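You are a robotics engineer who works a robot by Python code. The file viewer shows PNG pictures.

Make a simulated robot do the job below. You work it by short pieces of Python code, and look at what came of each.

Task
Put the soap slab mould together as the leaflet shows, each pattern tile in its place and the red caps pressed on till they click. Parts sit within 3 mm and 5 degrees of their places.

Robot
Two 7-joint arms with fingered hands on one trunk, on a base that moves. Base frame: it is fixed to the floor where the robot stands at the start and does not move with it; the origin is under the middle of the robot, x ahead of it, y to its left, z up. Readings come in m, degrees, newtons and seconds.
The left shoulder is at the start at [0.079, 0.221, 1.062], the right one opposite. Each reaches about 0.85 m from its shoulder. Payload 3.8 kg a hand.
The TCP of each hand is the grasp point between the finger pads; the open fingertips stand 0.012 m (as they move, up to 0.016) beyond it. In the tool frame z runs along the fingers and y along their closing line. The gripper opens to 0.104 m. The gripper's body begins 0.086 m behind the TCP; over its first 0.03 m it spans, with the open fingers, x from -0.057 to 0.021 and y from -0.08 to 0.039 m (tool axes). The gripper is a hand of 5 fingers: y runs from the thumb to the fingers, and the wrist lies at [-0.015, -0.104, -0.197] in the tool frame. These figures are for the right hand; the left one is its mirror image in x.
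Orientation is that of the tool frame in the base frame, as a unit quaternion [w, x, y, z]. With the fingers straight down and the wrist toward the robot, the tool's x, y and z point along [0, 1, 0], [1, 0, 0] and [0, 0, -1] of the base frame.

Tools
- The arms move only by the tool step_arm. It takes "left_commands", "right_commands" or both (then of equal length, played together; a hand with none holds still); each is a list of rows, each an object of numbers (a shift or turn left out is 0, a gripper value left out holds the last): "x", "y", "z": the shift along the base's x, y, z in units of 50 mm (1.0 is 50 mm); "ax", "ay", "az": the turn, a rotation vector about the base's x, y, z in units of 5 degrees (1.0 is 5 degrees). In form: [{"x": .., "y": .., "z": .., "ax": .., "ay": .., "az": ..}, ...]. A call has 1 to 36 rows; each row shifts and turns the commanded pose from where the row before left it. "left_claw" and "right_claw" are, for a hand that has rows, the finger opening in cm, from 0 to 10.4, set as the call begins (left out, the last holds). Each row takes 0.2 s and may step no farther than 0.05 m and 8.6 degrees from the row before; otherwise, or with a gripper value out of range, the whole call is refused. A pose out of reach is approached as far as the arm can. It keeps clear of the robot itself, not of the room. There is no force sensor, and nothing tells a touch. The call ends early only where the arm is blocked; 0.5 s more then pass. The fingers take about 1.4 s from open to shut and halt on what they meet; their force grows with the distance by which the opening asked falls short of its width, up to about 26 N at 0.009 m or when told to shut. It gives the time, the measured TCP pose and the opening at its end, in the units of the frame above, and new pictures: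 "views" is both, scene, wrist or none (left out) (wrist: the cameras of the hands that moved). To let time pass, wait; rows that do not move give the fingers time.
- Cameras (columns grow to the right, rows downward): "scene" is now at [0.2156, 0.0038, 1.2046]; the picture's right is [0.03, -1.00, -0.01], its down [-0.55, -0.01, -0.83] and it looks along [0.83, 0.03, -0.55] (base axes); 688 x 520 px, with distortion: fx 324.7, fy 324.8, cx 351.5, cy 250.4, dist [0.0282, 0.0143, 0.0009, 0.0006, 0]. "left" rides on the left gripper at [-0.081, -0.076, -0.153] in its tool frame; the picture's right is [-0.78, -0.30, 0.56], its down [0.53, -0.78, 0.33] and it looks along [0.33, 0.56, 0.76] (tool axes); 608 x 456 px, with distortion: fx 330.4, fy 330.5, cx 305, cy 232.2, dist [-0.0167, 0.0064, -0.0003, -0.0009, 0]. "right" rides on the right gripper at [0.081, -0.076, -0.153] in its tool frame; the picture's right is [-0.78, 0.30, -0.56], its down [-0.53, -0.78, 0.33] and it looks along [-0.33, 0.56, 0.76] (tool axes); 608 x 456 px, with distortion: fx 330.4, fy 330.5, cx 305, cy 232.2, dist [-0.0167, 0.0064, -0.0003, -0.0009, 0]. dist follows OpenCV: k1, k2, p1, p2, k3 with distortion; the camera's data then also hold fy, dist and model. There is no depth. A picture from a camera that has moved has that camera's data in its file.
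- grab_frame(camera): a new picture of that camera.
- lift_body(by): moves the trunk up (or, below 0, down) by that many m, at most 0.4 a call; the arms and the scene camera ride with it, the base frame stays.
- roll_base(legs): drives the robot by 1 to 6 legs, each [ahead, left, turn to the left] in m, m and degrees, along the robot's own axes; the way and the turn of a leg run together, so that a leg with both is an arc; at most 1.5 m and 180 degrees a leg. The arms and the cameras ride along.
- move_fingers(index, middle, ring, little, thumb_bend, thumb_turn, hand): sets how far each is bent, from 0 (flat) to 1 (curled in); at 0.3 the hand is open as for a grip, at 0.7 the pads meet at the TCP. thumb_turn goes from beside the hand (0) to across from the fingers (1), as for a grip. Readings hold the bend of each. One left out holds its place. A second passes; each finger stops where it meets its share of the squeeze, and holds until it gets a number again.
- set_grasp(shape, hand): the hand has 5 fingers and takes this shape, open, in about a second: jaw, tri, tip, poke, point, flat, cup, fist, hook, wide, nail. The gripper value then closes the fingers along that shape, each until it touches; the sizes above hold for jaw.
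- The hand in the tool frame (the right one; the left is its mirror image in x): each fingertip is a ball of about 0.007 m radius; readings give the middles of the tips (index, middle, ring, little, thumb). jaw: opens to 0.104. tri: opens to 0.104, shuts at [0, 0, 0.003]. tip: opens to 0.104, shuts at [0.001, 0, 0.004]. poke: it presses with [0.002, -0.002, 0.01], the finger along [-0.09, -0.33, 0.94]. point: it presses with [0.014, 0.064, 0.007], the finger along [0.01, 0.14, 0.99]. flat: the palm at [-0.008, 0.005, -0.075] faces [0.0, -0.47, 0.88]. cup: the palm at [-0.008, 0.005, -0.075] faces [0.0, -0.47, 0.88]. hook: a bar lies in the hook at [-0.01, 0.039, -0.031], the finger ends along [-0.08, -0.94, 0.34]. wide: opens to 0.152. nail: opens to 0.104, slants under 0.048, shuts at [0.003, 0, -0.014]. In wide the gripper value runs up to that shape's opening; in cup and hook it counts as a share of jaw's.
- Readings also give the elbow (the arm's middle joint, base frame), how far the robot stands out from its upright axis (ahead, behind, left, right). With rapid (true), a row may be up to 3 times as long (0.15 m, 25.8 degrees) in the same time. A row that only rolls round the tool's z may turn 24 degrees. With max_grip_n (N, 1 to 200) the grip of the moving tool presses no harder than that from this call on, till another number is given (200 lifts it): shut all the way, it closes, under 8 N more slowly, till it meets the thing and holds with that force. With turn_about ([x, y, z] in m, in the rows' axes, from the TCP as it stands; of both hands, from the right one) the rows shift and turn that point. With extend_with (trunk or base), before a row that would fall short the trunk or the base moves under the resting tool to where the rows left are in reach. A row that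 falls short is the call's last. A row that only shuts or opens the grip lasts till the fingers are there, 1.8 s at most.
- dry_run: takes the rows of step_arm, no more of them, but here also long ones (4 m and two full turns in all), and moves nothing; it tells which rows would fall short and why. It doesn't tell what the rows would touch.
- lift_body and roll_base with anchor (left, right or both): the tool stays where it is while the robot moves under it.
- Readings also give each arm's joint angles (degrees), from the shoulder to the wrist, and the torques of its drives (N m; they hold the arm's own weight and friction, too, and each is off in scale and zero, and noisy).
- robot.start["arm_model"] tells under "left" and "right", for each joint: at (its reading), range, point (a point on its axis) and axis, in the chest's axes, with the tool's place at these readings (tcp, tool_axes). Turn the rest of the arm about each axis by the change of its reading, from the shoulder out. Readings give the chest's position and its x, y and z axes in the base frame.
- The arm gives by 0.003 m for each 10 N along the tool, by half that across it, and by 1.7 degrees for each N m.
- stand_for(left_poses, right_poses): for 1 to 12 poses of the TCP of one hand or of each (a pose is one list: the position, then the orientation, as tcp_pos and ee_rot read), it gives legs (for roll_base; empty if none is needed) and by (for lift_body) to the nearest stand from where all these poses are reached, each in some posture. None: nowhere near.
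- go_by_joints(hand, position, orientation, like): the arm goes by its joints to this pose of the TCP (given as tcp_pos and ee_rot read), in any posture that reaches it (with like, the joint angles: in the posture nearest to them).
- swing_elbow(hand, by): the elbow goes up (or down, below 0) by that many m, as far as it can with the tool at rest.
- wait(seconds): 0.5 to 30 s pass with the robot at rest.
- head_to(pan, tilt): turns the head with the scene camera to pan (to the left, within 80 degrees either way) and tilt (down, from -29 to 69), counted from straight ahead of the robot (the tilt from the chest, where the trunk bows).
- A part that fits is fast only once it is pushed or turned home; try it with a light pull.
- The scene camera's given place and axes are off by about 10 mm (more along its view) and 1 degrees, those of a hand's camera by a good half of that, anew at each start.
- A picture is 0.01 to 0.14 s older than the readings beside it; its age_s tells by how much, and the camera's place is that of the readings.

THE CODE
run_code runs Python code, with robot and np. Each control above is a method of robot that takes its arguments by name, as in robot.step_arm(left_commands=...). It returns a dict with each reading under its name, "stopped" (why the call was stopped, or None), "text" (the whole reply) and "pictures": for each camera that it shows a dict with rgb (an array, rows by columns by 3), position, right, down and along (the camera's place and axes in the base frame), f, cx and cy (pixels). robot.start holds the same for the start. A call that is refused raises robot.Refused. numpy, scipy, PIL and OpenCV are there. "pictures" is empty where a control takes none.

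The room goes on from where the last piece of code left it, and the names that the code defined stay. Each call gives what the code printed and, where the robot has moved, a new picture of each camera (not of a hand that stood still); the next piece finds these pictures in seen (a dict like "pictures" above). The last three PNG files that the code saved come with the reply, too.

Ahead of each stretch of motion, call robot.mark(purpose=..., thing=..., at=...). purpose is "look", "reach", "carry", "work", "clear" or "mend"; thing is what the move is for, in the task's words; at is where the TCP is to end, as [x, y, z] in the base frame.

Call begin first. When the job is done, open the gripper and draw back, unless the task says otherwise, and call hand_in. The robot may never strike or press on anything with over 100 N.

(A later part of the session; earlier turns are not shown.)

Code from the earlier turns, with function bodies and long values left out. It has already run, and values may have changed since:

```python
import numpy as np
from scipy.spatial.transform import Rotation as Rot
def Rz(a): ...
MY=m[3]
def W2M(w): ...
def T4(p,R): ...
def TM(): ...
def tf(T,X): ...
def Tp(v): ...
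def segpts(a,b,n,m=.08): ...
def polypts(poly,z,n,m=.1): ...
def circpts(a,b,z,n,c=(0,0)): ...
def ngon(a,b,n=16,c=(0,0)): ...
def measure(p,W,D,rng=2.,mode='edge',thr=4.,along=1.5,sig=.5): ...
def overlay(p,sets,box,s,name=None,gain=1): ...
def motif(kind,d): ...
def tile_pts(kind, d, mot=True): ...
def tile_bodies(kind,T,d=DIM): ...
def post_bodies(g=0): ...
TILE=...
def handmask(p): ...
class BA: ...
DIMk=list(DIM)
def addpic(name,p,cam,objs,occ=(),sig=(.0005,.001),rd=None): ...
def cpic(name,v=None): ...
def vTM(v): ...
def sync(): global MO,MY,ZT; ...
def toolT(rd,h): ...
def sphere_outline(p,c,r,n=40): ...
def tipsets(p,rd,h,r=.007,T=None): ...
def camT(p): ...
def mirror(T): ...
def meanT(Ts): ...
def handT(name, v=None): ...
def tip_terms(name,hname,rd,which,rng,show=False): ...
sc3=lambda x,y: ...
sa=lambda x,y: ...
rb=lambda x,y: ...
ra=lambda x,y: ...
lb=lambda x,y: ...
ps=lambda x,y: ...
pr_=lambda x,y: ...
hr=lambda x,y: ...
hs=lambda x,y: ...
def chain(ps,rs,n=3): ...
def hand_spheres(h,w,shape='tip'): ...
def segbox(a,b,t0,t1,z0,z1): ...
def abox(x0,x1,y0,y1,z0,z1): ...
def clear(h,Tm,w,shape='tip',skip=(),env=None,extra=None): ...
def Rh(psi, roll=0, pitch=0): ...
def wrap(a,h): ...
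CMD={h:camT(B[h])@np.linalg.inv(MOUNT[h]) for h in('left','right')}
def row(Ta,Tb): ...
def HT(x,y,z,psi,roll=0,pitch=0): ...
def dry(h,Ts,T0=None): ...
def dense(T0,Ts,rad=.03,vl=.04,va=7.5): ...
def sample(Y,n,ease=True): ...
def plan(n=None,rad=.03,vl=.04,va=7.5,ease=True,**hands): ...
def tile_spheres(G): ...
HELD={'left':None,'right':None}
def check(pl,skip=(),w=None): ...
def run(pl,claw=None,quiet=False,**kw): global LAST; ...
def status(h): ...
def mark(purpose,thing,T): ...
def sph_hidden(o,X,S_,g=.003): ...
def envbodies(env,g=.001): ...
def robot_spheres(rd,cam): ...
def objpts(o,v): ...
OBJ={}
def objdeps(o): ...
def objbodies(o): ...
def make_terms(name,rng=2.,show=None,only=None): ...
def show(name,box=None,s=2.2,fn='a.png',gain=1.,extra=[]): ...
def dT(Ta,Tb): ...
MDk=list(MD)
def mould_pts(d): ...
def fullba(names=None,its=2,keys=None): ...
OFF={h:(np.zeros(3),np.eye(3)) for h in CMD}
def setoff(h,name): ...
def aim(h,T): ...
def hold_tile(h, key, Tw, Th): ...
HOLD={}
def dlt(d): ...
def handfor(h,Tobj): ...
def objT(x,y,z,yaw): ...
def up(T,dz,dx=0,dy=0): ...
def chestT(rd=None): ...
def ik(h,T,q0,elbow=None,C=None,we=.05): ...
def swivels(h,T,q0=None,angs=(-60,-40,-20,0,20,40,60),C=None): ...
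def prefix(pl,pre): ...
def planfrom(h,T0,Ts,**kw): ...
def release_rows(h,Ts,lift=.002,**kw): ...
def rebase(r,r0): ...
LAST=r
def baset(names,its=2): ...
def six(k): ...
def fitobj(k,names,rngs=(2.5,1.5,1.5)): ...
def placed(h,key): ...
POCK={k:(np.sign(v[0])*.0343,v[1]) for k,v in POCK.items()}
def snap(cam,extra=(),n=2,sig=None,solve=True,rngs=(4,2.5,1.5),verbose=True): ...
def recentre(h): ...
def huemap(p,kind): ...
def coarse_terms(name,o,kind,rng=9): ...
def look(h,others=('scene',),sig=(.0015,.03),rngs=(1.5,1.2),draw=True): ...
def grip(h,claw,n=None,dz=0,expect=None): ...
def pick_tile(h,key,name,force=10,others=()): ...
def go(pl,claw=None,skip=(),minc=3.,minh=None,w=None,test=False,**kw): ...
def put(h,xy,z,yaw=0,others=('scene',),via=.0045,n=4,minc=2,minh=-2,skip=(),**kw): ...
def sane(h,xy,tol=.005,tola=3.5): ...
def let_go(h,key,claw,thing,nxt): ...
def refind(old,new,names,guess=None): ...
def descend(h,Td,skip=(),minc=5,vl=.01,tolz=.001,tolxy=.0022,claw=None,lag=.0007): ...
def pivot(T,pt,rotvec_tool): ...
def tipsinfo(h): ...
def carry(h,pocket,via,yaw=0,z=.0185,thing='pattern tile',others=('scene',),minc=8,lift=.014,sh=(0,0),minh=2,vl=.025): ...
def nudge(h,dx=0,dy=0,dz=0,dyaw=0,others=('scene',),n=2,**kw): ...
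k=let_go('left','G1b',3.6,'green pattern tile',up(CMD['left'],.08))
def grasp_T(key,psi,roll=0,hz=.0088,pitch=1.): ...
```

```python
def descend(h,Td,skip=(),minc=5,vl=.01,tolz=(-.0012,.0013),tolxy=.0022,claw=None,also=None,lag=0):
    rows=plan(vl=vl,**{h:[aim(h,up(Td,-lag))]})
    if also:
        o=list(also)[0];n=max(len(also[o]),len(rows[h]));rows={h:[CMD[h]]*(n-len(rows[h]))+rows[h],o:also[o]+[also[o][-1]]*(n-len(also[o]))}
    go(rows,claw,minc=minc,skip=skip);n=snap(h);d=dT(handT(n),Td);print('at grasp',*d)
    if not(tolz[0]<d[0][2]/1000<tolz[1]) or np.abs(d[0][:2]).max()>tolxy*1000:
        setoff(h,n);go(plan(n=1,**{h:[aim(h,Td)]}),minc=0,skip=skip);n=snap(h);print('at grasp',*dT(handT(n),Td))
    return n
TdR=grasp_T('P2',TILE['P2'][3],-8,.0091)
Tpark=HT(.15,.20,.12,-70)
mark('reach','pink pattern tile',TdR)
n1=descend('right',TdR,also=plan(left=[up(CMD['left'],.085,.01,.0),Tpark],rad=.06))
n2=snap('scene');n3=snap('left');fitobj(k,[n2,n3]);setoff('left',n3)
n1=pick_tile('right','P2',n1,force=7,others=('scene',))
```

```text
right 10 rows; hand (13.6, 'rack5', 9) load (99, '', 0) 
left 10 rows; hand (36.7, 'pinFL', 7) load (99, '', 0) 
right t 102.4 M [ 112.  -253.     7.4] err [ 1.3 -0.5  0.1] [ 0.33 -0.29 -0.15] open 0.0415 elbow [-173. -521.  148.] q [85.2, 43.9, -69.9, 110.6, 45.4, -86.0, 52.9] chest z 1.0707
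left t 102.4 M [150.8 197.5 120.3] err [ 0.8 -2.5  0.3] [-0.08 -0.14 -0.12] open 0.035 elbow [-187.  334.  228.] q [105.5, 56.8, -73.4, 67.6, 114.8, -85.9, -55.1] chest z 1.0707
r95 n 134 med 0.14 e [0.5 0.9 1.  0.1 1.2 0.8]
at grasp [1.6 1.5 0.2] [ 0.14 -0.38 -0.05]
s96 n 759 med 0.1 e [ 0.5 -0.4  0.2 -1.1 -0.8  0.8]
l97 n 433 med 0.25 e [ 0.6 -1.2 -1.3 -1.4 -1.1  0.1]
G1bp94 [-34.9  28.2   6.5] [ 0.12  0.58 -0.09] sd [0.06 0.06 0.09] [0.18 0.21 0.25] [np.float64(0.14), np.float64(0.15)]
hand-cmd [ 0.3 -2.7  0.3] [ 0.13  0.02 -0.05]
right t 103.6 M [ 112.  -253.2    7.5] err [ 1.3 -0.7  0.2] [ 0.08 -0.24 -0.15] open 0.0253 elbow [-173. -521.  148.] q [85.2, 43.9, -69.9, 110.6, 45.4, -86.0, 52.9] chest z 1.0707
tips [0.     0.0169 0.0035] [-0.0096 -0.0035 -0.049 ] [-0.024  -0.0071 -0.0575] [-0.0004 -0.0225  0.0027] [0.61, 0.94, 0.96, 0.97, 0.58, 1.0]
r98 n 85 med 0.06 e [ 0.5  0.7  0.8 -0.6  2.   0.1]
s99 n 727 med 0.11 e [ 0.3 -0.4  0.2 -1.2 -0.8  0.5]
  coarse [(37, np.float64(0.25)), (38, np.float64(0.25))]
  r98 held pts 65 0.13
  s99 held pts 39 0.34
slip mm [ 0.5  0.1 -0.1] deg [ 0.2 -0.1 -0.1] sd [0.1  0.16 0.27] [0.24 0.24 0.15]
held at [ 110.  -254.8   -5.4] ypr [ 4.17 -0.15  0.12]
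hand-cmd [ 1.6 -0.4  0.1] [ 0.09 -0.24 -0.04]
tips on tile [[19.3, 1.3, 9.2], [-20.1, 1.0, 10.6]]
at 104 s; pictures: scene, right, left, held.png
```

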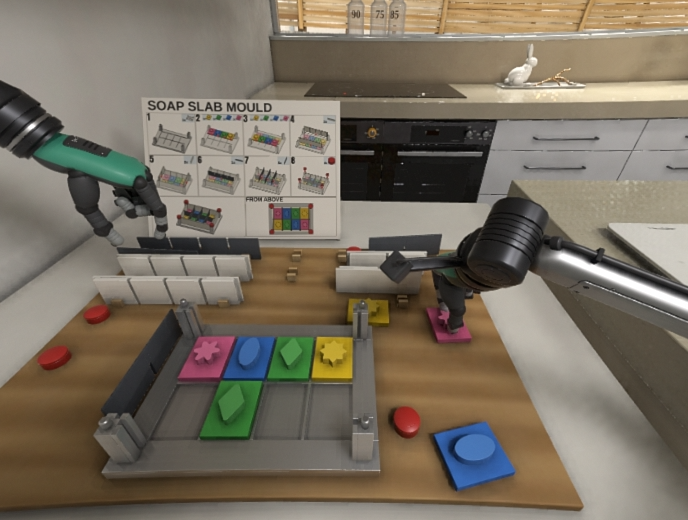

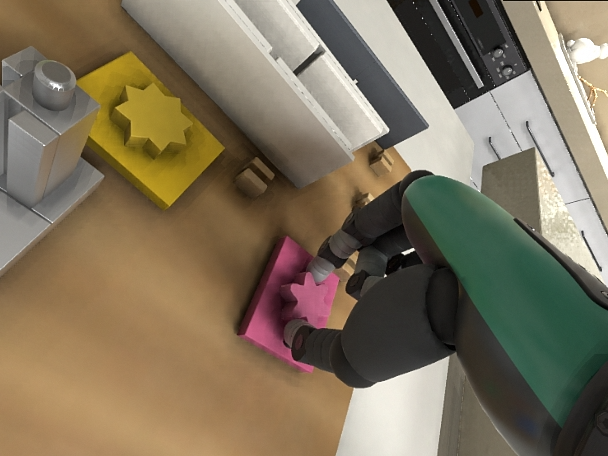

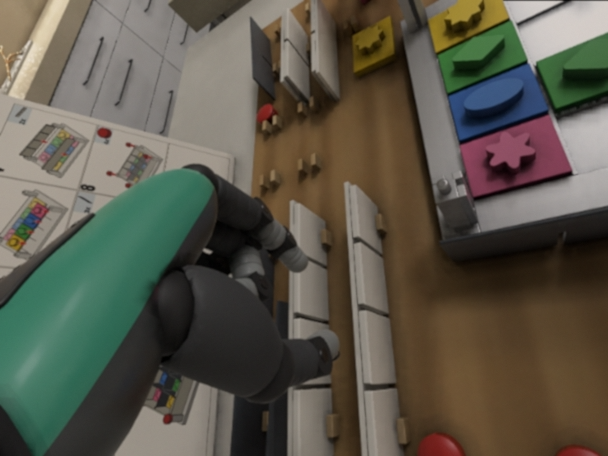

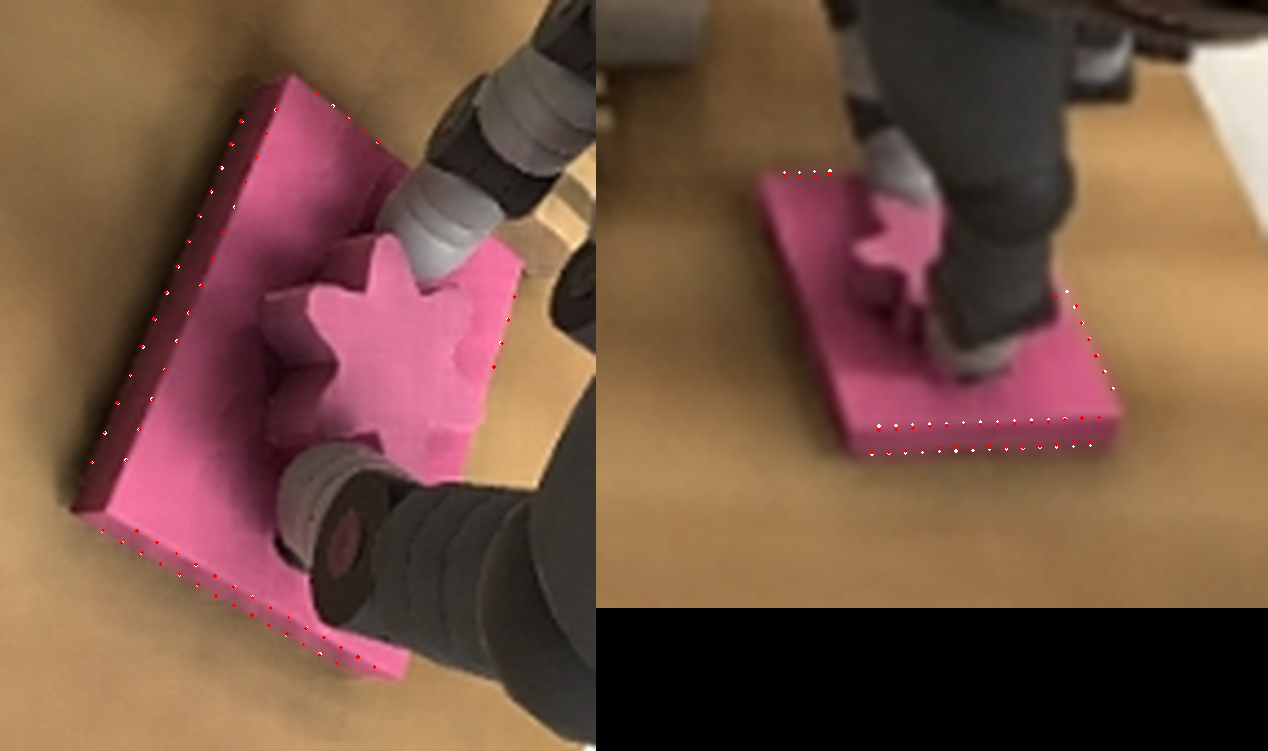

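```python
OFF['right']=(Rz(MY)@np.array([-.0003,-.0003,.0]),np.eye(3))
n1=carry('right','nP',lambda c,g:[up(c,.03,-.02),up(g,.026,.025,-.125),up(g,.022,.02,0),up(g,.012,.002,.002)],thing='pink pattern tile',others=('scene','left'),minc=6,sh=(.001,.002));tipsinfo('right')
sane('right',POCK['nP'])
n1=put('right',POCK['nP'],.0062,others=('scene','left'),via=.0065)
```

```text
right 4 rows; hand (15.9, 'rack5', 1) load (-1.3, 'rack5', 1) 
Traceback (most recent call last):
  File "code72", line 3, in <module>
    n1=carry('right','nP',lambda c,g:[up(c,.03,-.02),up(g,.026,.025,-.125),up(g,.022,.02,0),up(g,.012,.002,.002)],thing='pink pattern tile',others=('scene','left'),minc=6,sh=(.001,.002));tipsinfo('right')
  File "code67", line 4, in carry
    if lift: go(plan(n=4,**{h:[up(CMD[h],lift)]}),minc=0)
             ~~^^^^^^^^^^^^^^^^^^^^^^^^^^^^^^^^^^^^^^^^^^
  File "code56", line 11, in go
    if not test and (min(cs)[0]<minc or min(ch)[0]<minh or ('every row' not in d and 'extend_with' not in kw)): raise RuntimeError('not run')
                                                                                                                ^^^^^^^^^^^^^^^^^^^^^^^^^^^^^
RuntimeError: not run
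at 104 s; pictures: scene
```

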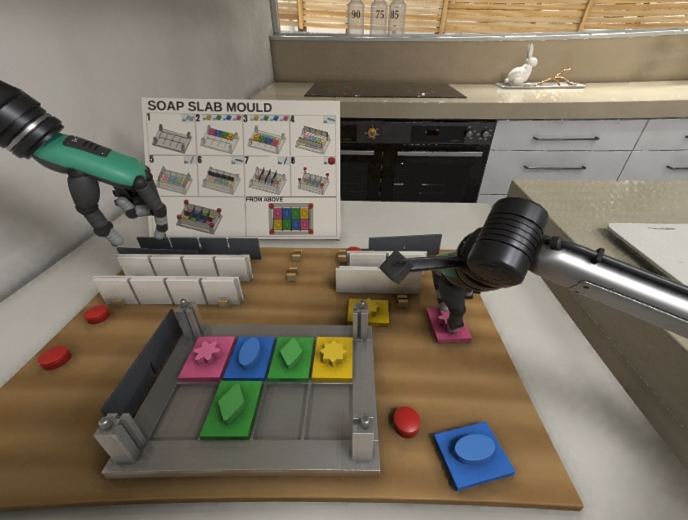

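```python
go(plan(right=[up(CMD['right'],.015,-.005,.002)],n=4),minc=0,minh=-2)
n1=carry('right','nP',lambda c,g:[up(c,.03,-.02),up(g,.026,.025,-.125),up(g,.022,.02,0),up(g,.012,.002,.002)],thing='pink pattern tile',others=('scene','left'),minc=6,sh=(.001,.002),lift=0,minh=1.5);tipsinfo('right')
sane('right',POCK['nP'])
n1=put('right',POCK['nP'],.0062,others=('scene','left'),via=.0065)
```

```text
right 4 rows; hand (16.2, 'rack5', 1) load (-1.0, 'rack5', 1) 
right t 104.9 M [ 104.8 -252.9   22.3] err [-0.9 -2.4 -0. ] [ 0.08 -0.24 -0.15] open 0.0241 elbow [-166. -519.  153.] q [86.2, 43.9, -68.8, 111.9, 46.6, -88.1, 53.1] chest z 1.0707
right 14 rows; hand (23.0, 'postNR', 14) load (4.0, 'postNR', 14) 
right t 108.1 M [-30.4 -79.9  30.1] err [ 0.1 -1.4 -1.3] [ 0.12  0.13 -0.2 ] open 0.0233 elbow [-103. -396.  240.] q [109.0, 16.5, -91.3, 118.8, 59.7, -101.0, 95.5] chest z 1.0723
r100 n 456 med 0.2 e [ 0.8  0.8  0.9  2.5 -2.2  0.5]
s101 n 107 med 0.08 e [-0.2  0.   0.  -0.2  0.3 -0.1]
l102 n 429 med 0.25 e [-0.3 -0.7 -0.2 -1.3  1.4  0.5]
  coarse [(38, np.float64(0.18)), (9, np.float64(0.46))]
  r100 held pts 66 0.18
  s101 held pts 0 
  l102 held pts 3 0.44
slip mm [0.4 1.3 0.2] deg [ 0.8  0.9 -0.7] sd [0.15 0.25 0.43] [0.31 0.36 0.17]
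held at [-32.4 -79.   17. ] ypr [-0.79  1.02  0.95]
hand-cmd [ 0.3 -0.1 -1.7] [ 0.14  0.13 -0.13]
open 0.0233 tips on tile [[20.3, 1.4, 8.6], [-19.7, 1.0, 8.7]]
right 4 rows; hand (19.0, 'postNR', 2) load (0.2, 'postNR', 2) 
right t 109.2 M [-33.5 -81.2  19.9] err [-0.8  0.5 -0.7] [-0.06  0.19 -0.43] open 0.0233 elbow [ -98. -393.  238.] q [108.5, 16.3, -92.9, 119.8, 57.7, -101.1, 96.1] chest z 1.0723
r103 n 453 med 0.21 e [ 0.8  0.5  0.9  2.9 -0.8  0.6]
s104 n 70 med 0.08 e [ 0.   0.1 -0.1  0.2  0.1  0.3]
l105 n 428 med 0.22 e [-0.4 -0.6 -0.4 -1.3  1.7  0.2]
  coarse [(9, np.float64(0.07))]
  r103 held pts 37 0.04
  s104 held pts 0 
  l105 held pts 6 0.12
slip mm [ 0.  -0.2  0.1] deg [-0.2  0.   0.3] sd [0.14 0.2  0.31] [0.26 0.38 0.22]
held at [-34.3 -82.1   7. ] ypr [-0.03 -0.02 -0.23]
hand-cmd [ 0.3  0.5 -1. ] [ 0.11  0.08 -0.42]
at 109 s; pictures: scene, right, held.png
```

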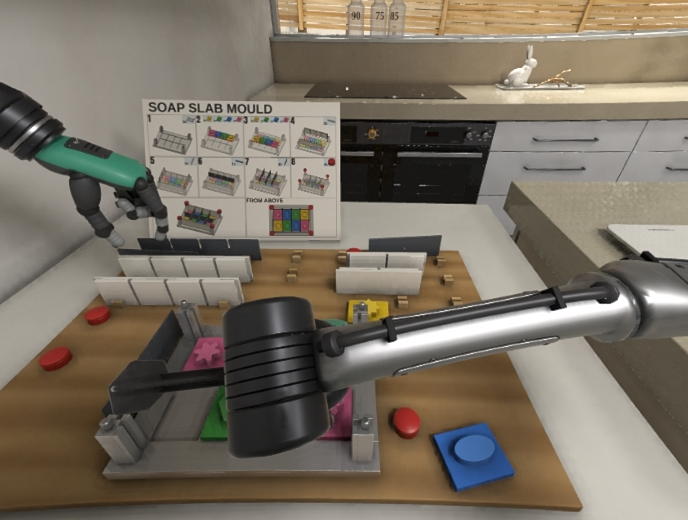

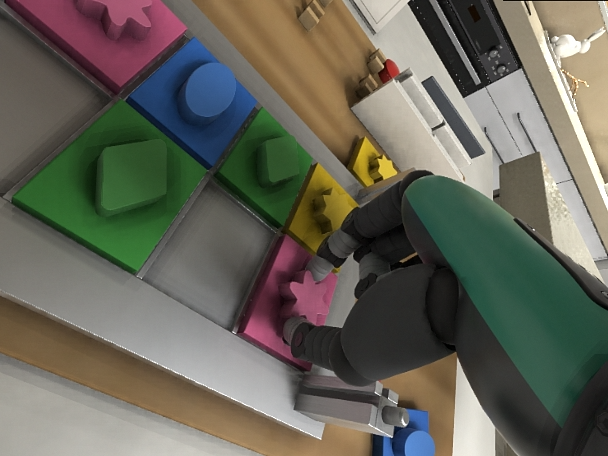

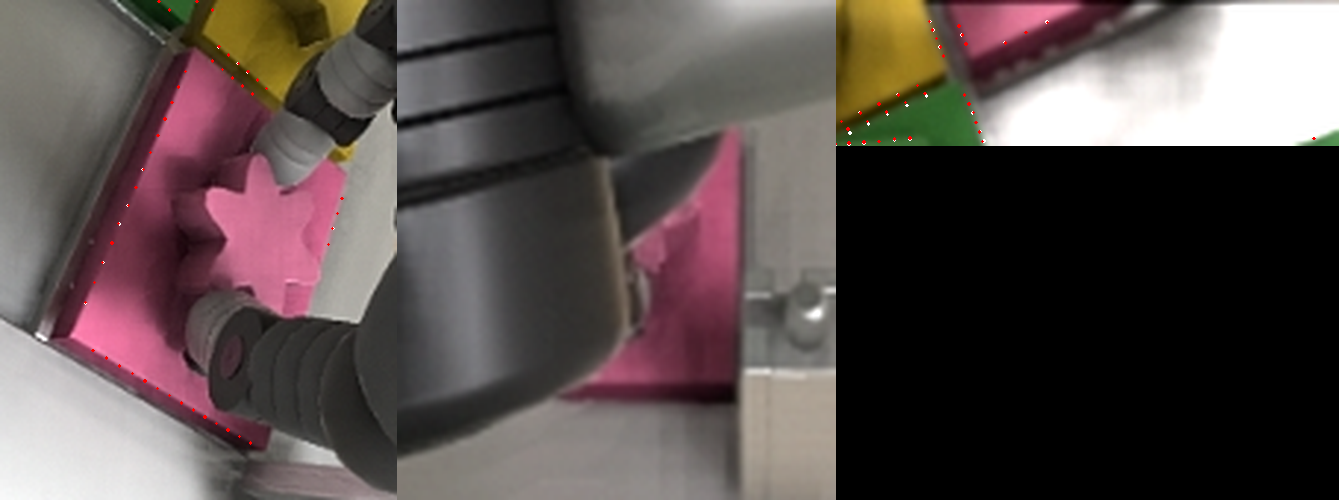

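```python
k=let_go('right','P2',4.2,'pink pattern tile',up(CMD['right'],.08))
TdR=grasp_T('B2',TILE['B2'][3]+90,0,.0090);OFF['right']=(Rz(MY)@np.array([0,-.0005,-.0005]),np.eye(3));Tg=aim('right',up(TdR,.018))
mark('reach','blue pattern tile',TdR)
go(plan(right=[up(CMD['right'],.08,.015,.005),up(Tg,.06,.02,0),Tg],rad=.04),{'right':3.5},minc=8)
n1=snap('right');n2=snap('scene');fitobj(k,[n1,n2]);setoff('right',n1)
```

```text
right t 110.9 M [-33.7 -81.1  20.2] err [-1.   0.6 -0.4] [-0.06  0.19 -0.43] open 0.0431 elbow [ -98. -393.  238.] q [108.5, 16.3, -92.9, 119.8, 57.8, -101.1, 96.1] chest z 1.0723
tips [-0.0002  0.0282  0.0036] [-0.0085 -0.0042 -0.0469] [-0.0258 -0.007  -0.0562] [-0.0005 -0.029   0.0031] [0.54, 0.93, 0.95, 0.97, 0.54, 1.0]
right 10 rows; hand (18.5, 'postNR', 1) load (99, '', 0) right hand would fall short: row 8, 9, 10 (row 8: joint 4 at its end (1 is at the shoulder); short by 0.015 m and 1.0 degrees; the last pose is in reach with the trunk moved by 0.1 m; with extend_with the robot looks for a place from which the rows are in reach)
Traceback (most recent call last):
  File "code74", line 5, in <module>
    go(plan(right=[up(CMD['right'],.08,.015,.005),up(Tg,.06,.02,0),Tg],rad=.04),{'right':3.5},minc=8)
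    ~~^^^^^^^^^^^^^^^^^^^^^^^^^^^^^^^^^^^^^^^^^^^^^^^^^^^^^^^^^^^^^^^^^^^^^^^^^^^^^^^^^^^^^^^^^^^^^^^
  File "code56", line 11, in go
    if not test and (min(cs)[0]<minc or min(ch)[0]<minh or ('every row' not in d and 'extend_with' not in kw)): raise RuntimeError('not run')
                                                                                                                ^^^^^^^^^^^^^^^^^^^^^^^^^^^^^
RuntimeError: not run
at 111 s; pictures: scene, right
```

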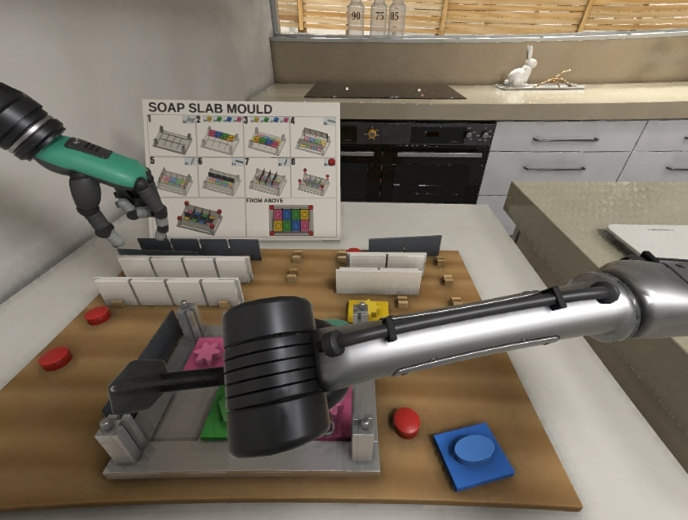

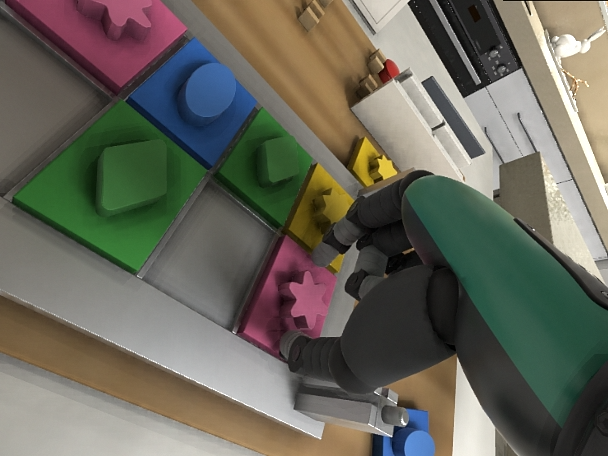

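```python
for ro in(-15,-22,-30,20):
    T=grasp_T('B2',TILE['B2'][3]+90,ro,.0090)
    print(ro,dry('right',[up(CMD['right'],.08),up(T,.08),up(T,.02),T,up(T,.04,.02),HT(0,-.15,.06,50,ro),HT(-.034,-.0275,.019,90,ro)]),clear('right',np.linalg.inv(TM())@T,.035),clear('right',np.linalg.inv(TM())@HT(-.034,-.0275,.019,90,ro),.035))
```

```text
-15 right hand would fall short: row 2, 3, 4 (row 2: joint 4 at its end (1 is at the shoulder); short by 0.011 m and 1.0 degrees; another posture of the arm reaches the last pose; with extend_with the robot looks for a place from which the rows are in reach) (np.float64(65.9), 'postNR') (np.float64(40.1), 'postNR')
-22 right hand would fall short: row 2, 3, 4 (row 2: joint 4 at its end (1 is at the shoulder); short by 0.005 m and 0.0 degrees; another posture of the arm reaches the last pose; with extend_with the robot looks for a place from which the rows are in reach) (np.float64(54.6), 'postNR') (np.float64(37.7), 'postNR')
-30 every row is in reach (np.float64(41.7), 'postNR') (np.float64(35.4), 'postNR')
20 right hand would fall short: row 2, 3, 4 (row 2: joint 4 at its end (1 is at the shoulder); short by 0.037 m and 7.0 degrees; another posture of the arm reaches the last pose; with extend_with the robot looks for a place from which the rows are in reach) (np.float64(95.0), 'postNR') (np.float64(53.6), 'postNR')
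at 111 s; pictures: scene
```

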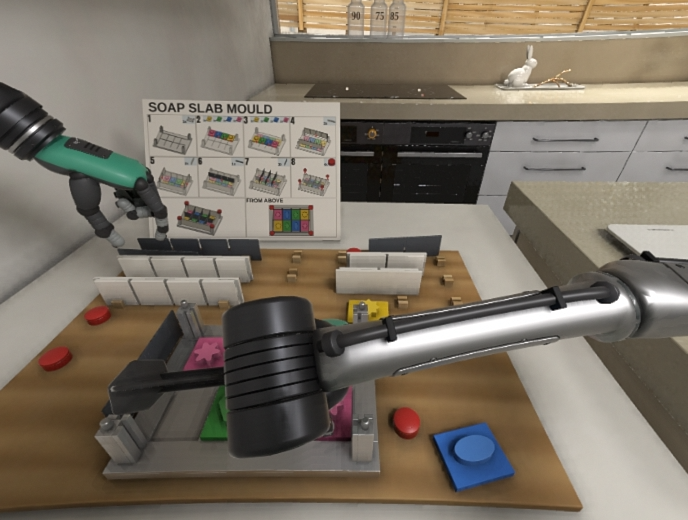

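```python
for ro in(0,15,30):
    print('place flip roll',ro);swivels('left',HT(-.072,0,.10,-180,ro),q0=[110,60,-90,100,140,-100,-130],angs=(-20,0,20,40,60))
for ro in(0,15,30):
    print(ro,dry('left',[HT(.158,.188,.07,0,ro),HT(.158,.188,.02,0,ro),HT(.158,.188,.13,0,ro),HT(.08,.14,.13,-60,ro),HT(0,.08,.13,-120,ro),HT(-.072,0,.11,-179.9,ro),HT(-.072,0,.04,-179.9,ro)]))
```

```text
place flip roll 0
   -20 err 0.002 miss 0.047 [-126.  264.  221.] [ 104.   39.  -76.  103.  130. -115. -102.]
   0 err 0.000 miss 0.000 [-131.  267.  251.] [ 112.   40.  -86.  103.  134. -111. -106.]
   20 err 0.000 miss 0.000 [-149.  259.  326.] [ 133.   37. -111.  103.  144. -101. -117.]
   40 err 0.000 miss 0.000 [-172.  225.  392.] [ 150.   29. -131.  103.  156.  -94. -130.]
   60 err 0.001 miss 0.030 [-188.  195.  424.] [ 157.   22. -142.  103.  164.  -91. -139.]
place flip roll 15
   -20 err 0.000 miss 0.000 [-145.  286.  173.] [  90.   44.  -60.  106.  128. -114. -107.]
   0 err 0.000 miss 0.000 [-157.  302.  250.] [ 113.   48.  -88.  106.  138. -103. -118.]
   20 err 0.000 miss 0.000 [-174.  291.  326.] [ 137.   45. -116.  106.  149.  -94. -131.]
   40 err 0.000 miss 0.000 [-194.  255.  394.] [ 154.   35. -138.  106.  162.  -88. -144.]
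   60 err 0.003 miss 0.070 [-196.  249.  401.] [ 156.   33. -140.  106.  164.  -87. -146.]
place flip roll 30
   -20 err 0.000 miss 0.000 [-173.  316.  164.] [  85.   51.  -57.  108.  133. -106. -120.]
   0 err 0.000 miss 0.000 [-185.  331.  243.] [ 112.   56.  -90.  108.  143.  -96. -132.]
   20 err 0.000 miss 0.000 [-198.  317.  321.] [ 140.   51. -123.  108.  156.  -88. -145.]
   40 err 0.001 miss 0.032 [-206.  296.  364.] [ 152.   45. -138.  108.  164.  -85. -153.]
   60 err 0.004 miss 0.112 [-206.  296.  365.] [ 152.   45. -138.  108.  164.  -85. -153.]
0 left hand would fall short: row 6, 7 (row 6: the arm would meet the other arm; short by 0.01 m and 6.0 degrees; another posture of the arm reaches the last pose; with extend_with the robot looks for a place from which the rows are in reach)
15 every row is in reach
30 every row is in reach
at 111 s; pictures: scene
```

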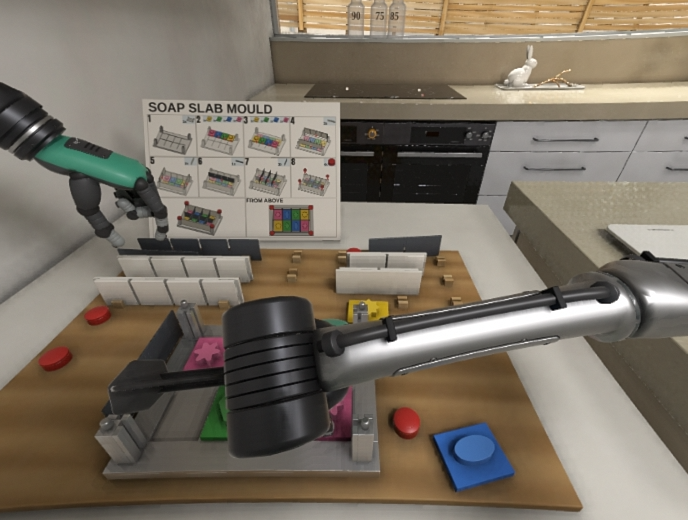

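```python
TdR=grasp_T('B2',TILE['B2'][3]+90,-30,.0088);Tg=aim('right',up(TdR,.018))
mark('reach','blue pattern tile',TdR)
go(plan(right=[up(CMD['right'],.08,.015,.005),up(Tg,.07,.02,0),Tg],rad=.04),{'right':3.5},minc=8)
n1=snap('right');n2=snap('scene');fitobj(k,[n1,n2]);setoff('right',n1)
```

```text
right 10 rows; hand (18.6, 'postNR', 1) load (99, '', 0) 
right t 113.5 M [ -73.2 -231.7   21.1] err [ 0.7  2.3 -3.5] [-0.19 -0.26 -0.35] open 0.0342 elbow [-149. -490.  284.] q [120.1, 36.5, -106.8, 143.6, 55.1, -102.0, 80.0] chest z 1.0772
r106 n 235 med 0.16 e [ 0.5 -0.6  0.7  2.5 -1.7  2.4]
s107 n 652 med 0.11 e [ 0.1 -0.7  0.1 -0.9 -0.3  0.2]
P2p105 [-35.1 -82.2   7.7] [0.46 1.45 0.3 ] sd [0.16 0.05 0.21] [0.17 0.48 0.12] [np.float64(0.24), np.float64(0.11)]
hand-cmd [ 1.1  2.3 -2.6] [ 0.08 -0.22 -0.35]
at 114 s; pictures: scene, right
```

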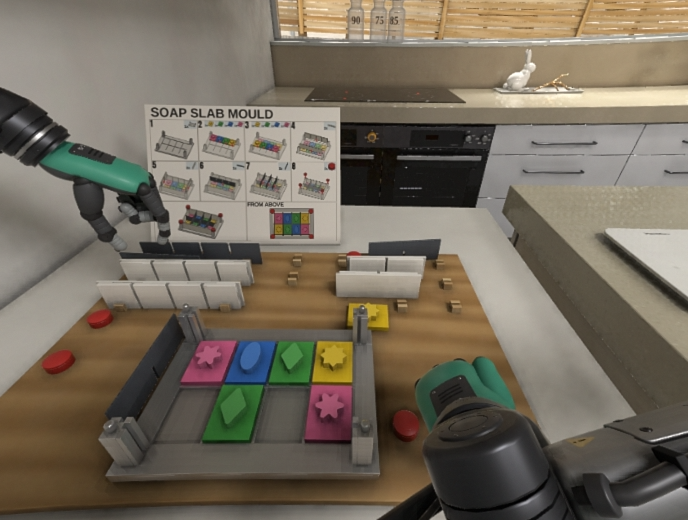

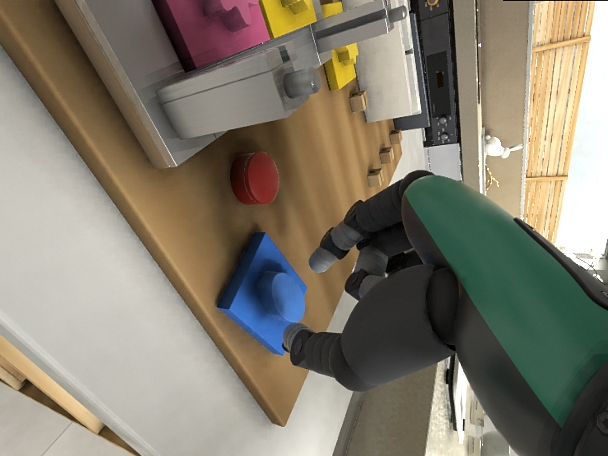

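```python
show(n1,(130,0,420,215),5,'a.png',1.2);show(n2,(270,365,390,470),9,'b.png',1.3)
```

```text
at 114 s; pictures: a.png, b.png
```

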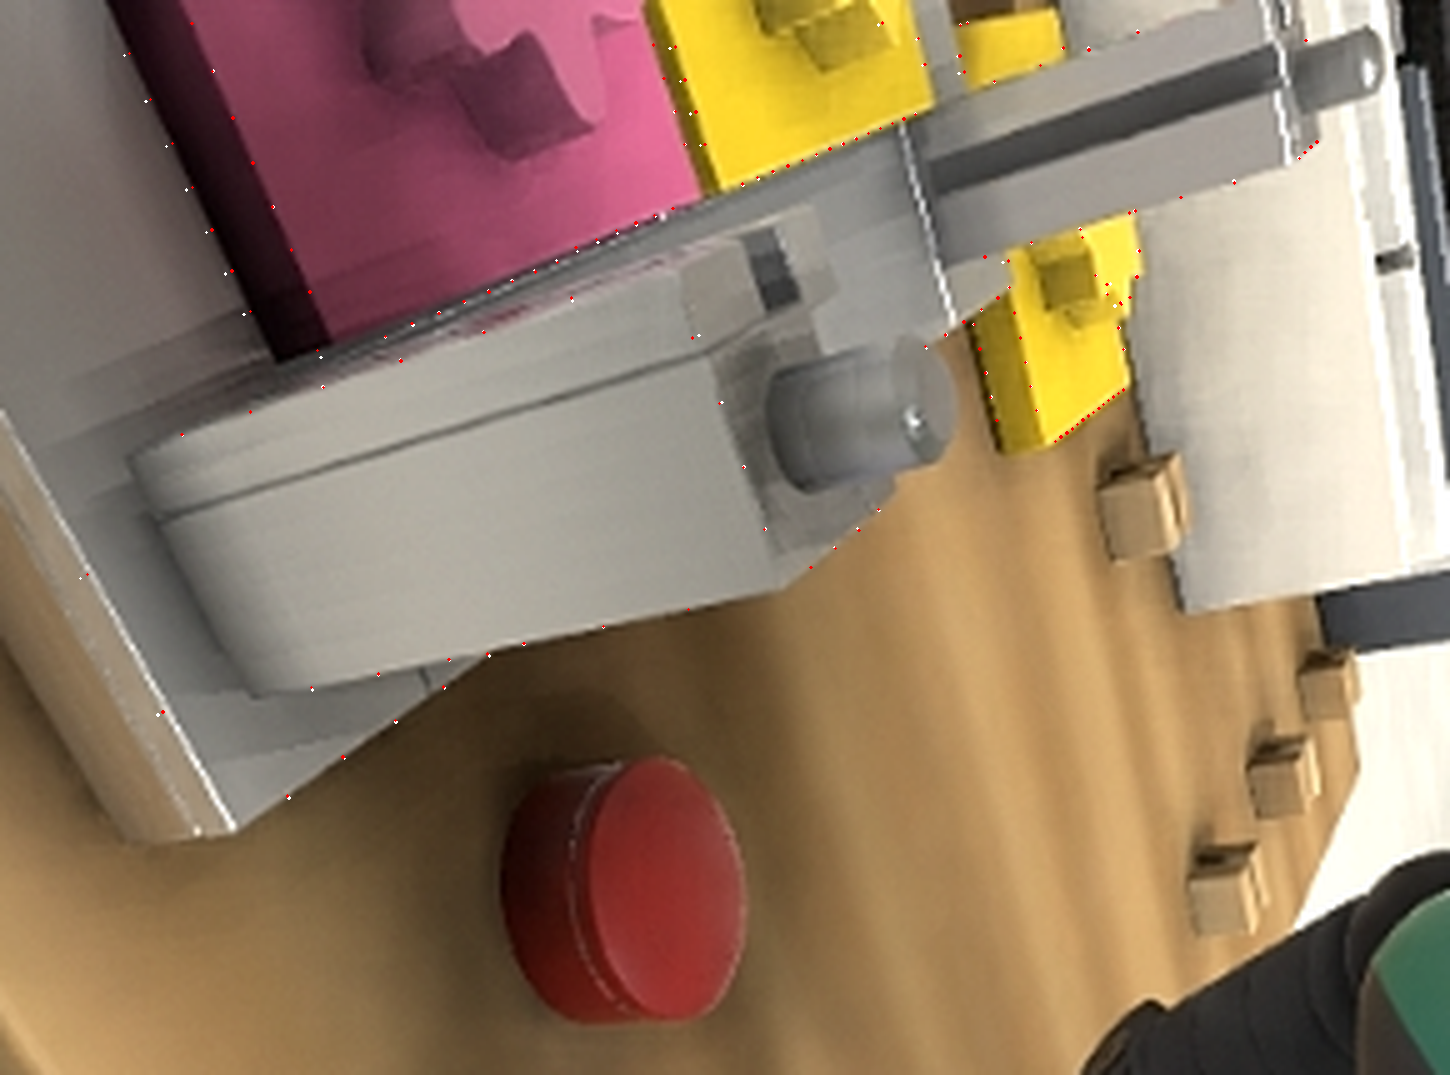

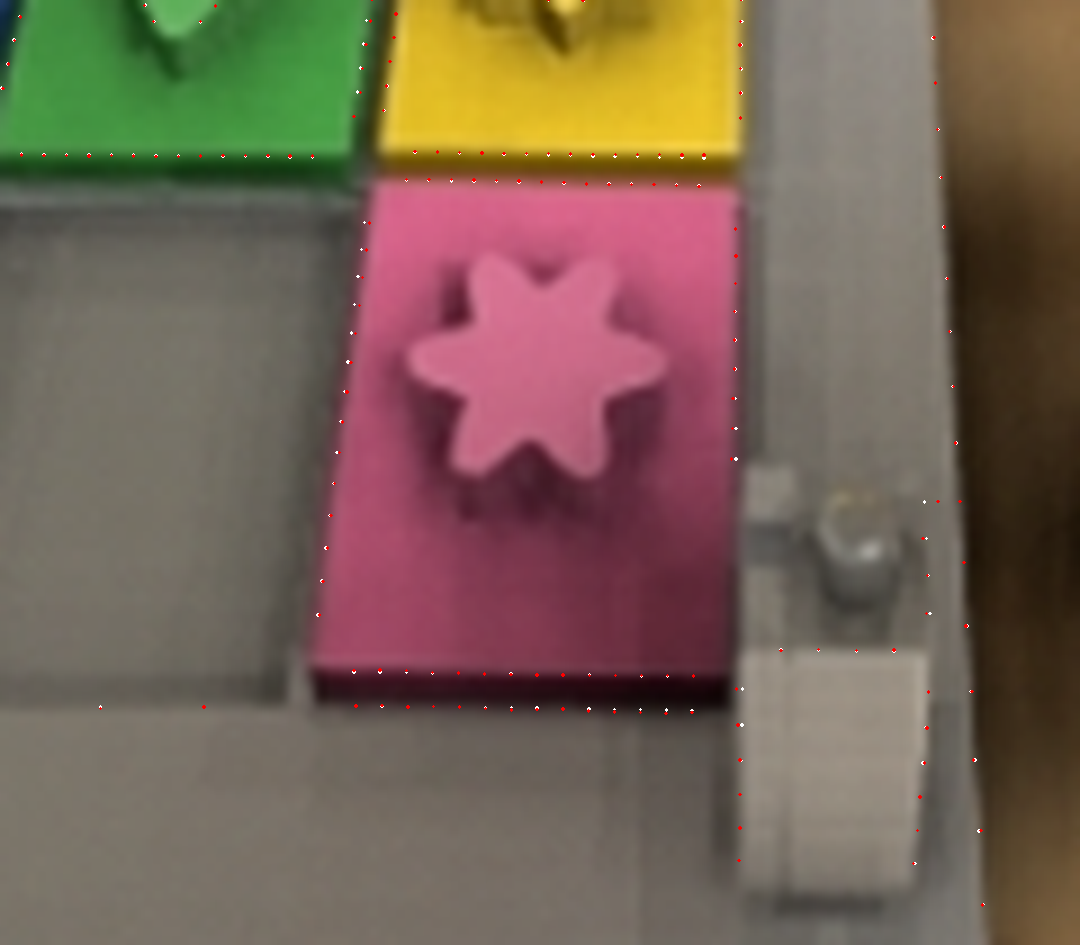

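```python
def objpts(o,v):
    if o=='rib': return vTM(v),mould_pts(dict(zip(MDk,v['md'])))[0]
    if o=='rim': return vTM(v),mould_pts(dict(zip(MDk,v['md'])))[1]
    if o in OBJ: return OBJ[o]['T'](v),OBJ[o]['pts'](v)
    a=v[o]; q=tile_pts(o[0],dict(zip(DIMk,v['dim'])))
    if len(a)>3: q=np.r_[q[:56],q[112:]]
    a=[a[0],a[1],v['zt'][0],a[2]] if len(a)==3 else a
    return vTM(v)@Tp(a),q
fitobj(k,[n1,n2]);kP2=k
OFF['right']=(OFF['right'][0]*np.array([1,1,.7]),OFF['right'][1])
n1=descend('right',TdR);n1=pick_tile('right','B2',n1,force=7,others=())
```

```text
P2p105 [-35.  -82.2   7.5] [0.52 1.35 0.23] sd [0.19 0.05 0.24] [0.17 0.51 0.12] [np.float64(0.12), np.float64(0.13)]
right 4 rows; hand (44.2, 'postNR', 4) load (99, '', 0) right hand would fall short: row 2 (row 2: joint 4 at its end (1 is at the shoulder); short by 0.006 m and 0.0 degrees; the last pose is in reach with the trunk moved by 0.05 m; with extend_with the robot looks for a place from which the rows are in reach)
Traceback (most recent call last):
  File "code79", line 12, in <module>
    n1=descend('right',TdR);n1=pick_tile('right','B2',n1,force=7,others=())
  File "code71", line 6, in descend
    go(rows,claw,minc=minc,skip=skip);n=snap(h);d=dT(handT(n),Td);print('at grasp',*d)
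    ~~^^^^^^^^^^^^^^^^^^^^^^^^^^^^^^^
  File "code56", line 11, in go
    if not test and (min(cs)[0]<minc or min(ch)[0]<minh or ('every row' not in d and 'extend_with' not in kw)): raise RuntimeError('not run')
                                                                                                                ^^^^^^^^^^^^^^^^^^^^^^^^^^^^^
RuntimeError: not run
at 114 s; pictures: scene
```

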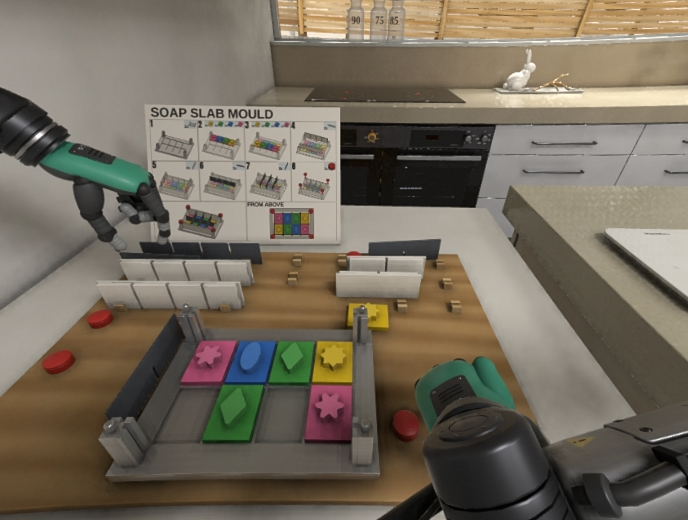

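```python
TdR=grasp_T('B2',TILE['B2'][3]+90,-36,.0088);OFF['right']=(Rz(MY)@np.array([.0003,.0008,-.0012]),OFF['right'][1])
n1=descend('right',TdR);n1=pick_tile('right','B2',n1,force=7,others=())
```

```text
right 4 rows; hand (33.1, 'postNR', 4) load (99, '', 0) 
right t 114.9 M [ -75.1 -237.3    5. ] err [-0.8 -2.3 -2.1] [ 0.03  0.1  -0.34] open 0.0341 elbow [-135. -461.  295.] q [123.1, 30.1, -112.8, 142.2, 55.3, -103.5, 82.9] chest z 1.0742
r108 n 140 med 0.22 e [ 0.7  0.2  0.7  3.  -2.4  1.3]
at grasp [ 0.7 -1.3 -1.1] [ 0.02  0.45 -0.01]
right t 116.0 M [ -75.2 -237.2    5.5] err [-0.9 -2.2 -1.6] [-0.05 -0.02 -0.39] open 0.0266 elbow [-135. -461.  295.] q [123.1, 30.1, -112.8, 142.3, 55.3, -103.5, 82.8] chest z 1.0742
right t 116.5 M [ -75.1 -237.2    5.4] err [-0.8 -2.2 -1.7] [ 0.    0.12 -0.26] open 0.0255 elbow [-135. -461.  295.] q [123.1, 30.1, -112.8, 142.3, 55.2, -103.5, 82.8] chest z 1.0742
tips [-0.0005  0.0198  0.0045] [-0.0081 -0.0032 -0.0565] [-0.0245 -0.007  -0.0631] [-0.0004 -0.0206  0.0022] [0.59, 0.99, 1.0, 1.0, 0.6, 1.0]
r109 n 72 med 0.2 e [ 0.4  0.7 -0.9  0.7 -0.2 -1.7]
  coarse [(34, np.float64(0.19))]
  r109 held pts 75 0.11
slip mm [ 0.3 -3.  -0.4] deg [-0.3  0.1 -2.7] sd [0.3  0.15 0.2 ] [0.2  0.29 0.26]
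held at [ -78.6 -237.2   -4.8] ypr [-78.5   -0.12  -0.31]
hand-cmd [-0.9 -0.2 -0.8] [-0.12  0.21 -0.36]
tips on tile [[0.9, 23.4, 7.3], [1.3, -16.9, 10.0]]
at 117 s; pictures: scene, right, held.png
```

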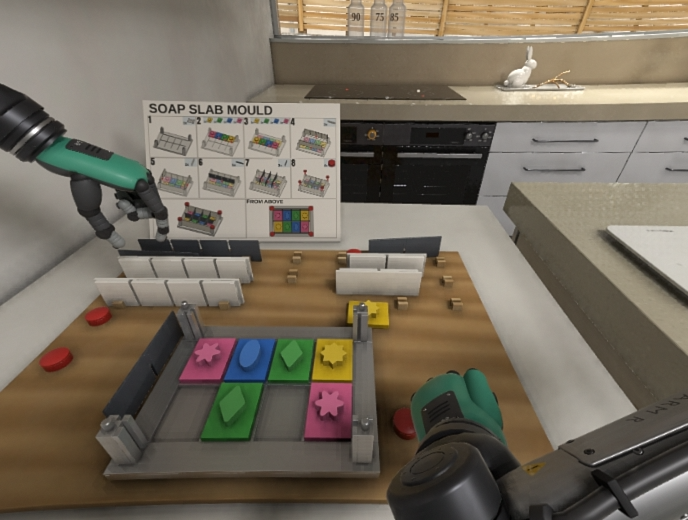

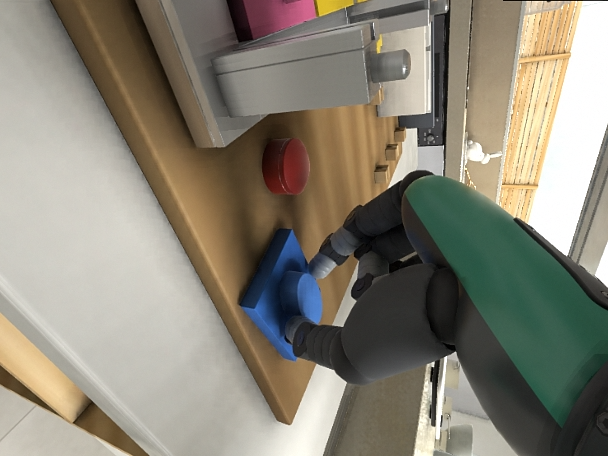

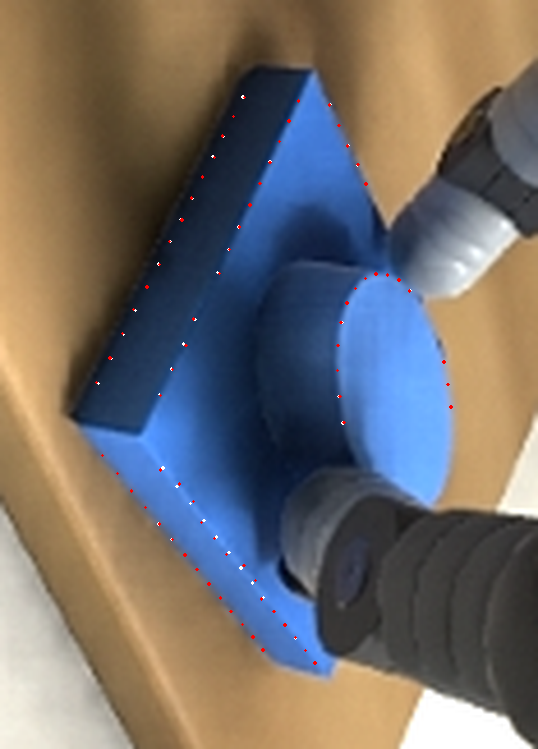

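```python
def wpivot(T,ptool,axis,deg):
    c=tf(T,ptool);return T4(c,np.eye(3))@T4([0,0,0],Rot.from_rotvec(np.array(axis)/np.linalg.norm(axis)*deg,degrees=True).as_matrix())@T4(-c,np.eye(3))@T
T=CMD['right'];Tn=up(wpivot(T,[0,-.02,.003],np.cross(T[:3,1],[0,0,1]),2.5),.0003);print(W2M(tf(Tn,[[0,.02,.004],[0,-.02,.003]]))-W2M(tf(T,[[0,.02,.004],[0,-.02,.003]])))
Tw=TM()@HOLD['right']['Tm']
go({'right':plan(right=[Tn],n=2)['right']+[Tn]*2},minc=0,minh=-5);print(LAST['right_fingertips'],LAST['right_bend'])
n1=snap('right');hold_tile('right','B2',Tw,handT(n1));recentre('right')
n1=look('right',(),sig=(.002,.002,.001,.02,.02,.04));tipsinfo('right')
```

```text
[[0.     0.     0.002 ]
 [0.     0.     0.0003]]
right 4 rows; hand (33.7, 'postNR', 1) load (71.7, 'postNR', 2) 
right t 117.6 M [ -73.8 -235.3    6.2] err [ 0.6 -0.2 -2. ] [ 0.35  0.05 -0.25] open 0.0228 elbow [-135. -455.  310.] q [126.3, 28.5, -116.0, 143.5, 54.4, -102.0, 87.1] chest z 1.0758
[[0.0001, 0.017, 0.0035], [-0.0078, -0.0031, -0.0582], [-0.0252, -0.0056, -0.0646], [-0.037, -0.0051, -0.0703], [0.0002, -0.0176, 0.0033]] [0.62, 1.0, 1.0, 1.0, 0.61, 1.0]
r110 n 68 med 0.2 e [-0.3 -0.9  1.   1.   0.3  0.9]
r111 n 68 med 0.2 e [-0.4 -0.8  1.   1.1  0.8  1.2]
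  coarse [(34, np.float64(0.2))]
  r111 held pts 60 0.16
slip mm [-1.9 -1.   0.8] deg [ 0.3  0.1 -1. ] sd [0.38 0.22 0.23] [0.22 0.33 0.3 ]
held at [ -75.4 -234.3   -3.9] ypr [-79.54  -0.02  -0.03]
hand-cmd [ 0.2 -0.2 -1.4] [ 0.25 -0.05 -0.32]
open 0.0228 tips on tile [[1.9, 18.2, 8.3], [3.9, -16.4, 7.5]]
at 118 s; pictures: scene, held.png
```

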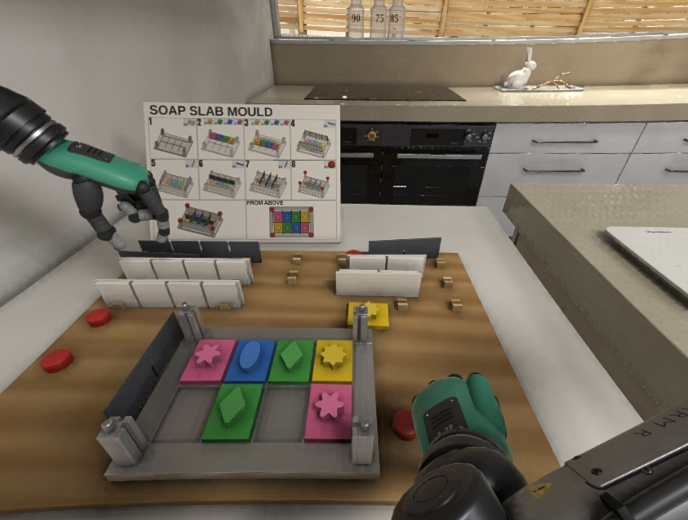

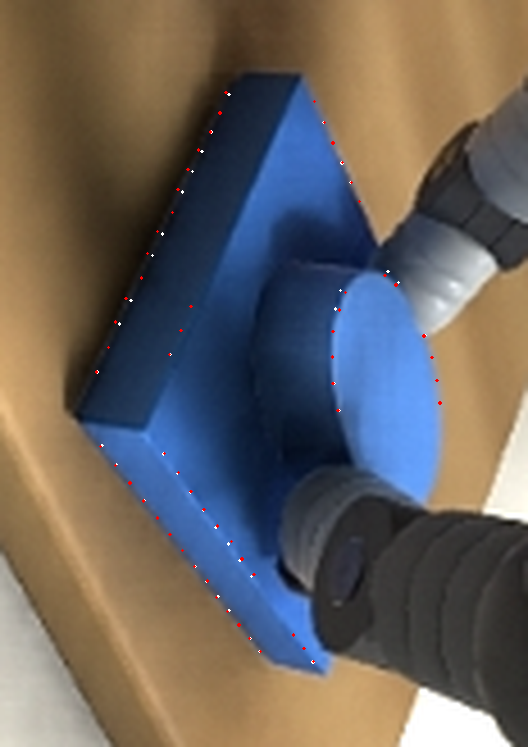

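```python
Tm=HOLD['right']['Tm'].copy();d=np.array([-.0015,-.002,-.0019]);Tm[:3,3]+=d;HOLD['right']['G']=np.linalg.inv(handT(n1))@TM()@Tm
HELD['right']=tile_spheres(HOLD['right']['G']);OFF['right']=(Rz(MY)@np.array([0,0,-.0005]),np.eye(3))
def viaB(c,g):
    mid=aim('right',handfor('right',objT(-.005,-.17,.05,-40)));return [up(c,.03,.012),mid,up(g,.028,.02,-.045),up(g,.014)]
n1=carry('right','nB',viaB,thing='blue pattern tile',others=('scene',),minc=6,z=.021);tipsinfo('right')
```

```text
right 4 rows; hand (35.2, 'postNR', 1) load (71.3, 'postNR', 2) 
right t 118.9 M [ -73.6 -236.8   21.3] err [ 0.8 -1.7 -0.9] [-0.33  0.06 -0.31] open 0.0223 elbow [-140. -458.  313.] q [127.5, 29.2, -113.9, 143.6, 56.7, -102.6, 85.2] chest z 1.0758
right 19 rows; hand (35.0, 'postNR', 16) load (18.5, 'postNR', 13) 
right t 123.3 M [-34.1 -26.1  32.9] err [ 0.8 -1.4 -1.2] [ 0.22 -0.06 -0.15] open 0.0206 elbow [-130. -451.  306.] q [126.5, 28.3, -110.9, 129.9, 48.2, -38.3, 22.0] chest z 1.0707
r112 n 253 med 0.21 e [ 0.2 -1.4  0.3 -0.2 -0.3  0.8]
s113 n 148 med 0.11 e [ 0.1  0.2 -0.1  0.4  0.   0.6]
  coarse [(35, np.float64(0.23))]
  r112 held pts 74 0.25
  s113 held pts 0 
slip mm [-3.5  0.5  3.1] deg [-1.   0.4  0.6] sd [0.39 0.22 0.23] [0.2  0.3  0.29]
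held at [-37.7 -27.3  23.5] ypr [ 0.29  0.39 -0.73]
hand-cmd [ 0.2 -0.3 -1.1] [ 0.24 -0.01 -0.32]
open 0.0206 tips on tile [[5.0, 18.8, 7.4], [6.4, -15.4, 7.6]]
at 123 s; pictures: scene, right, held.png
```

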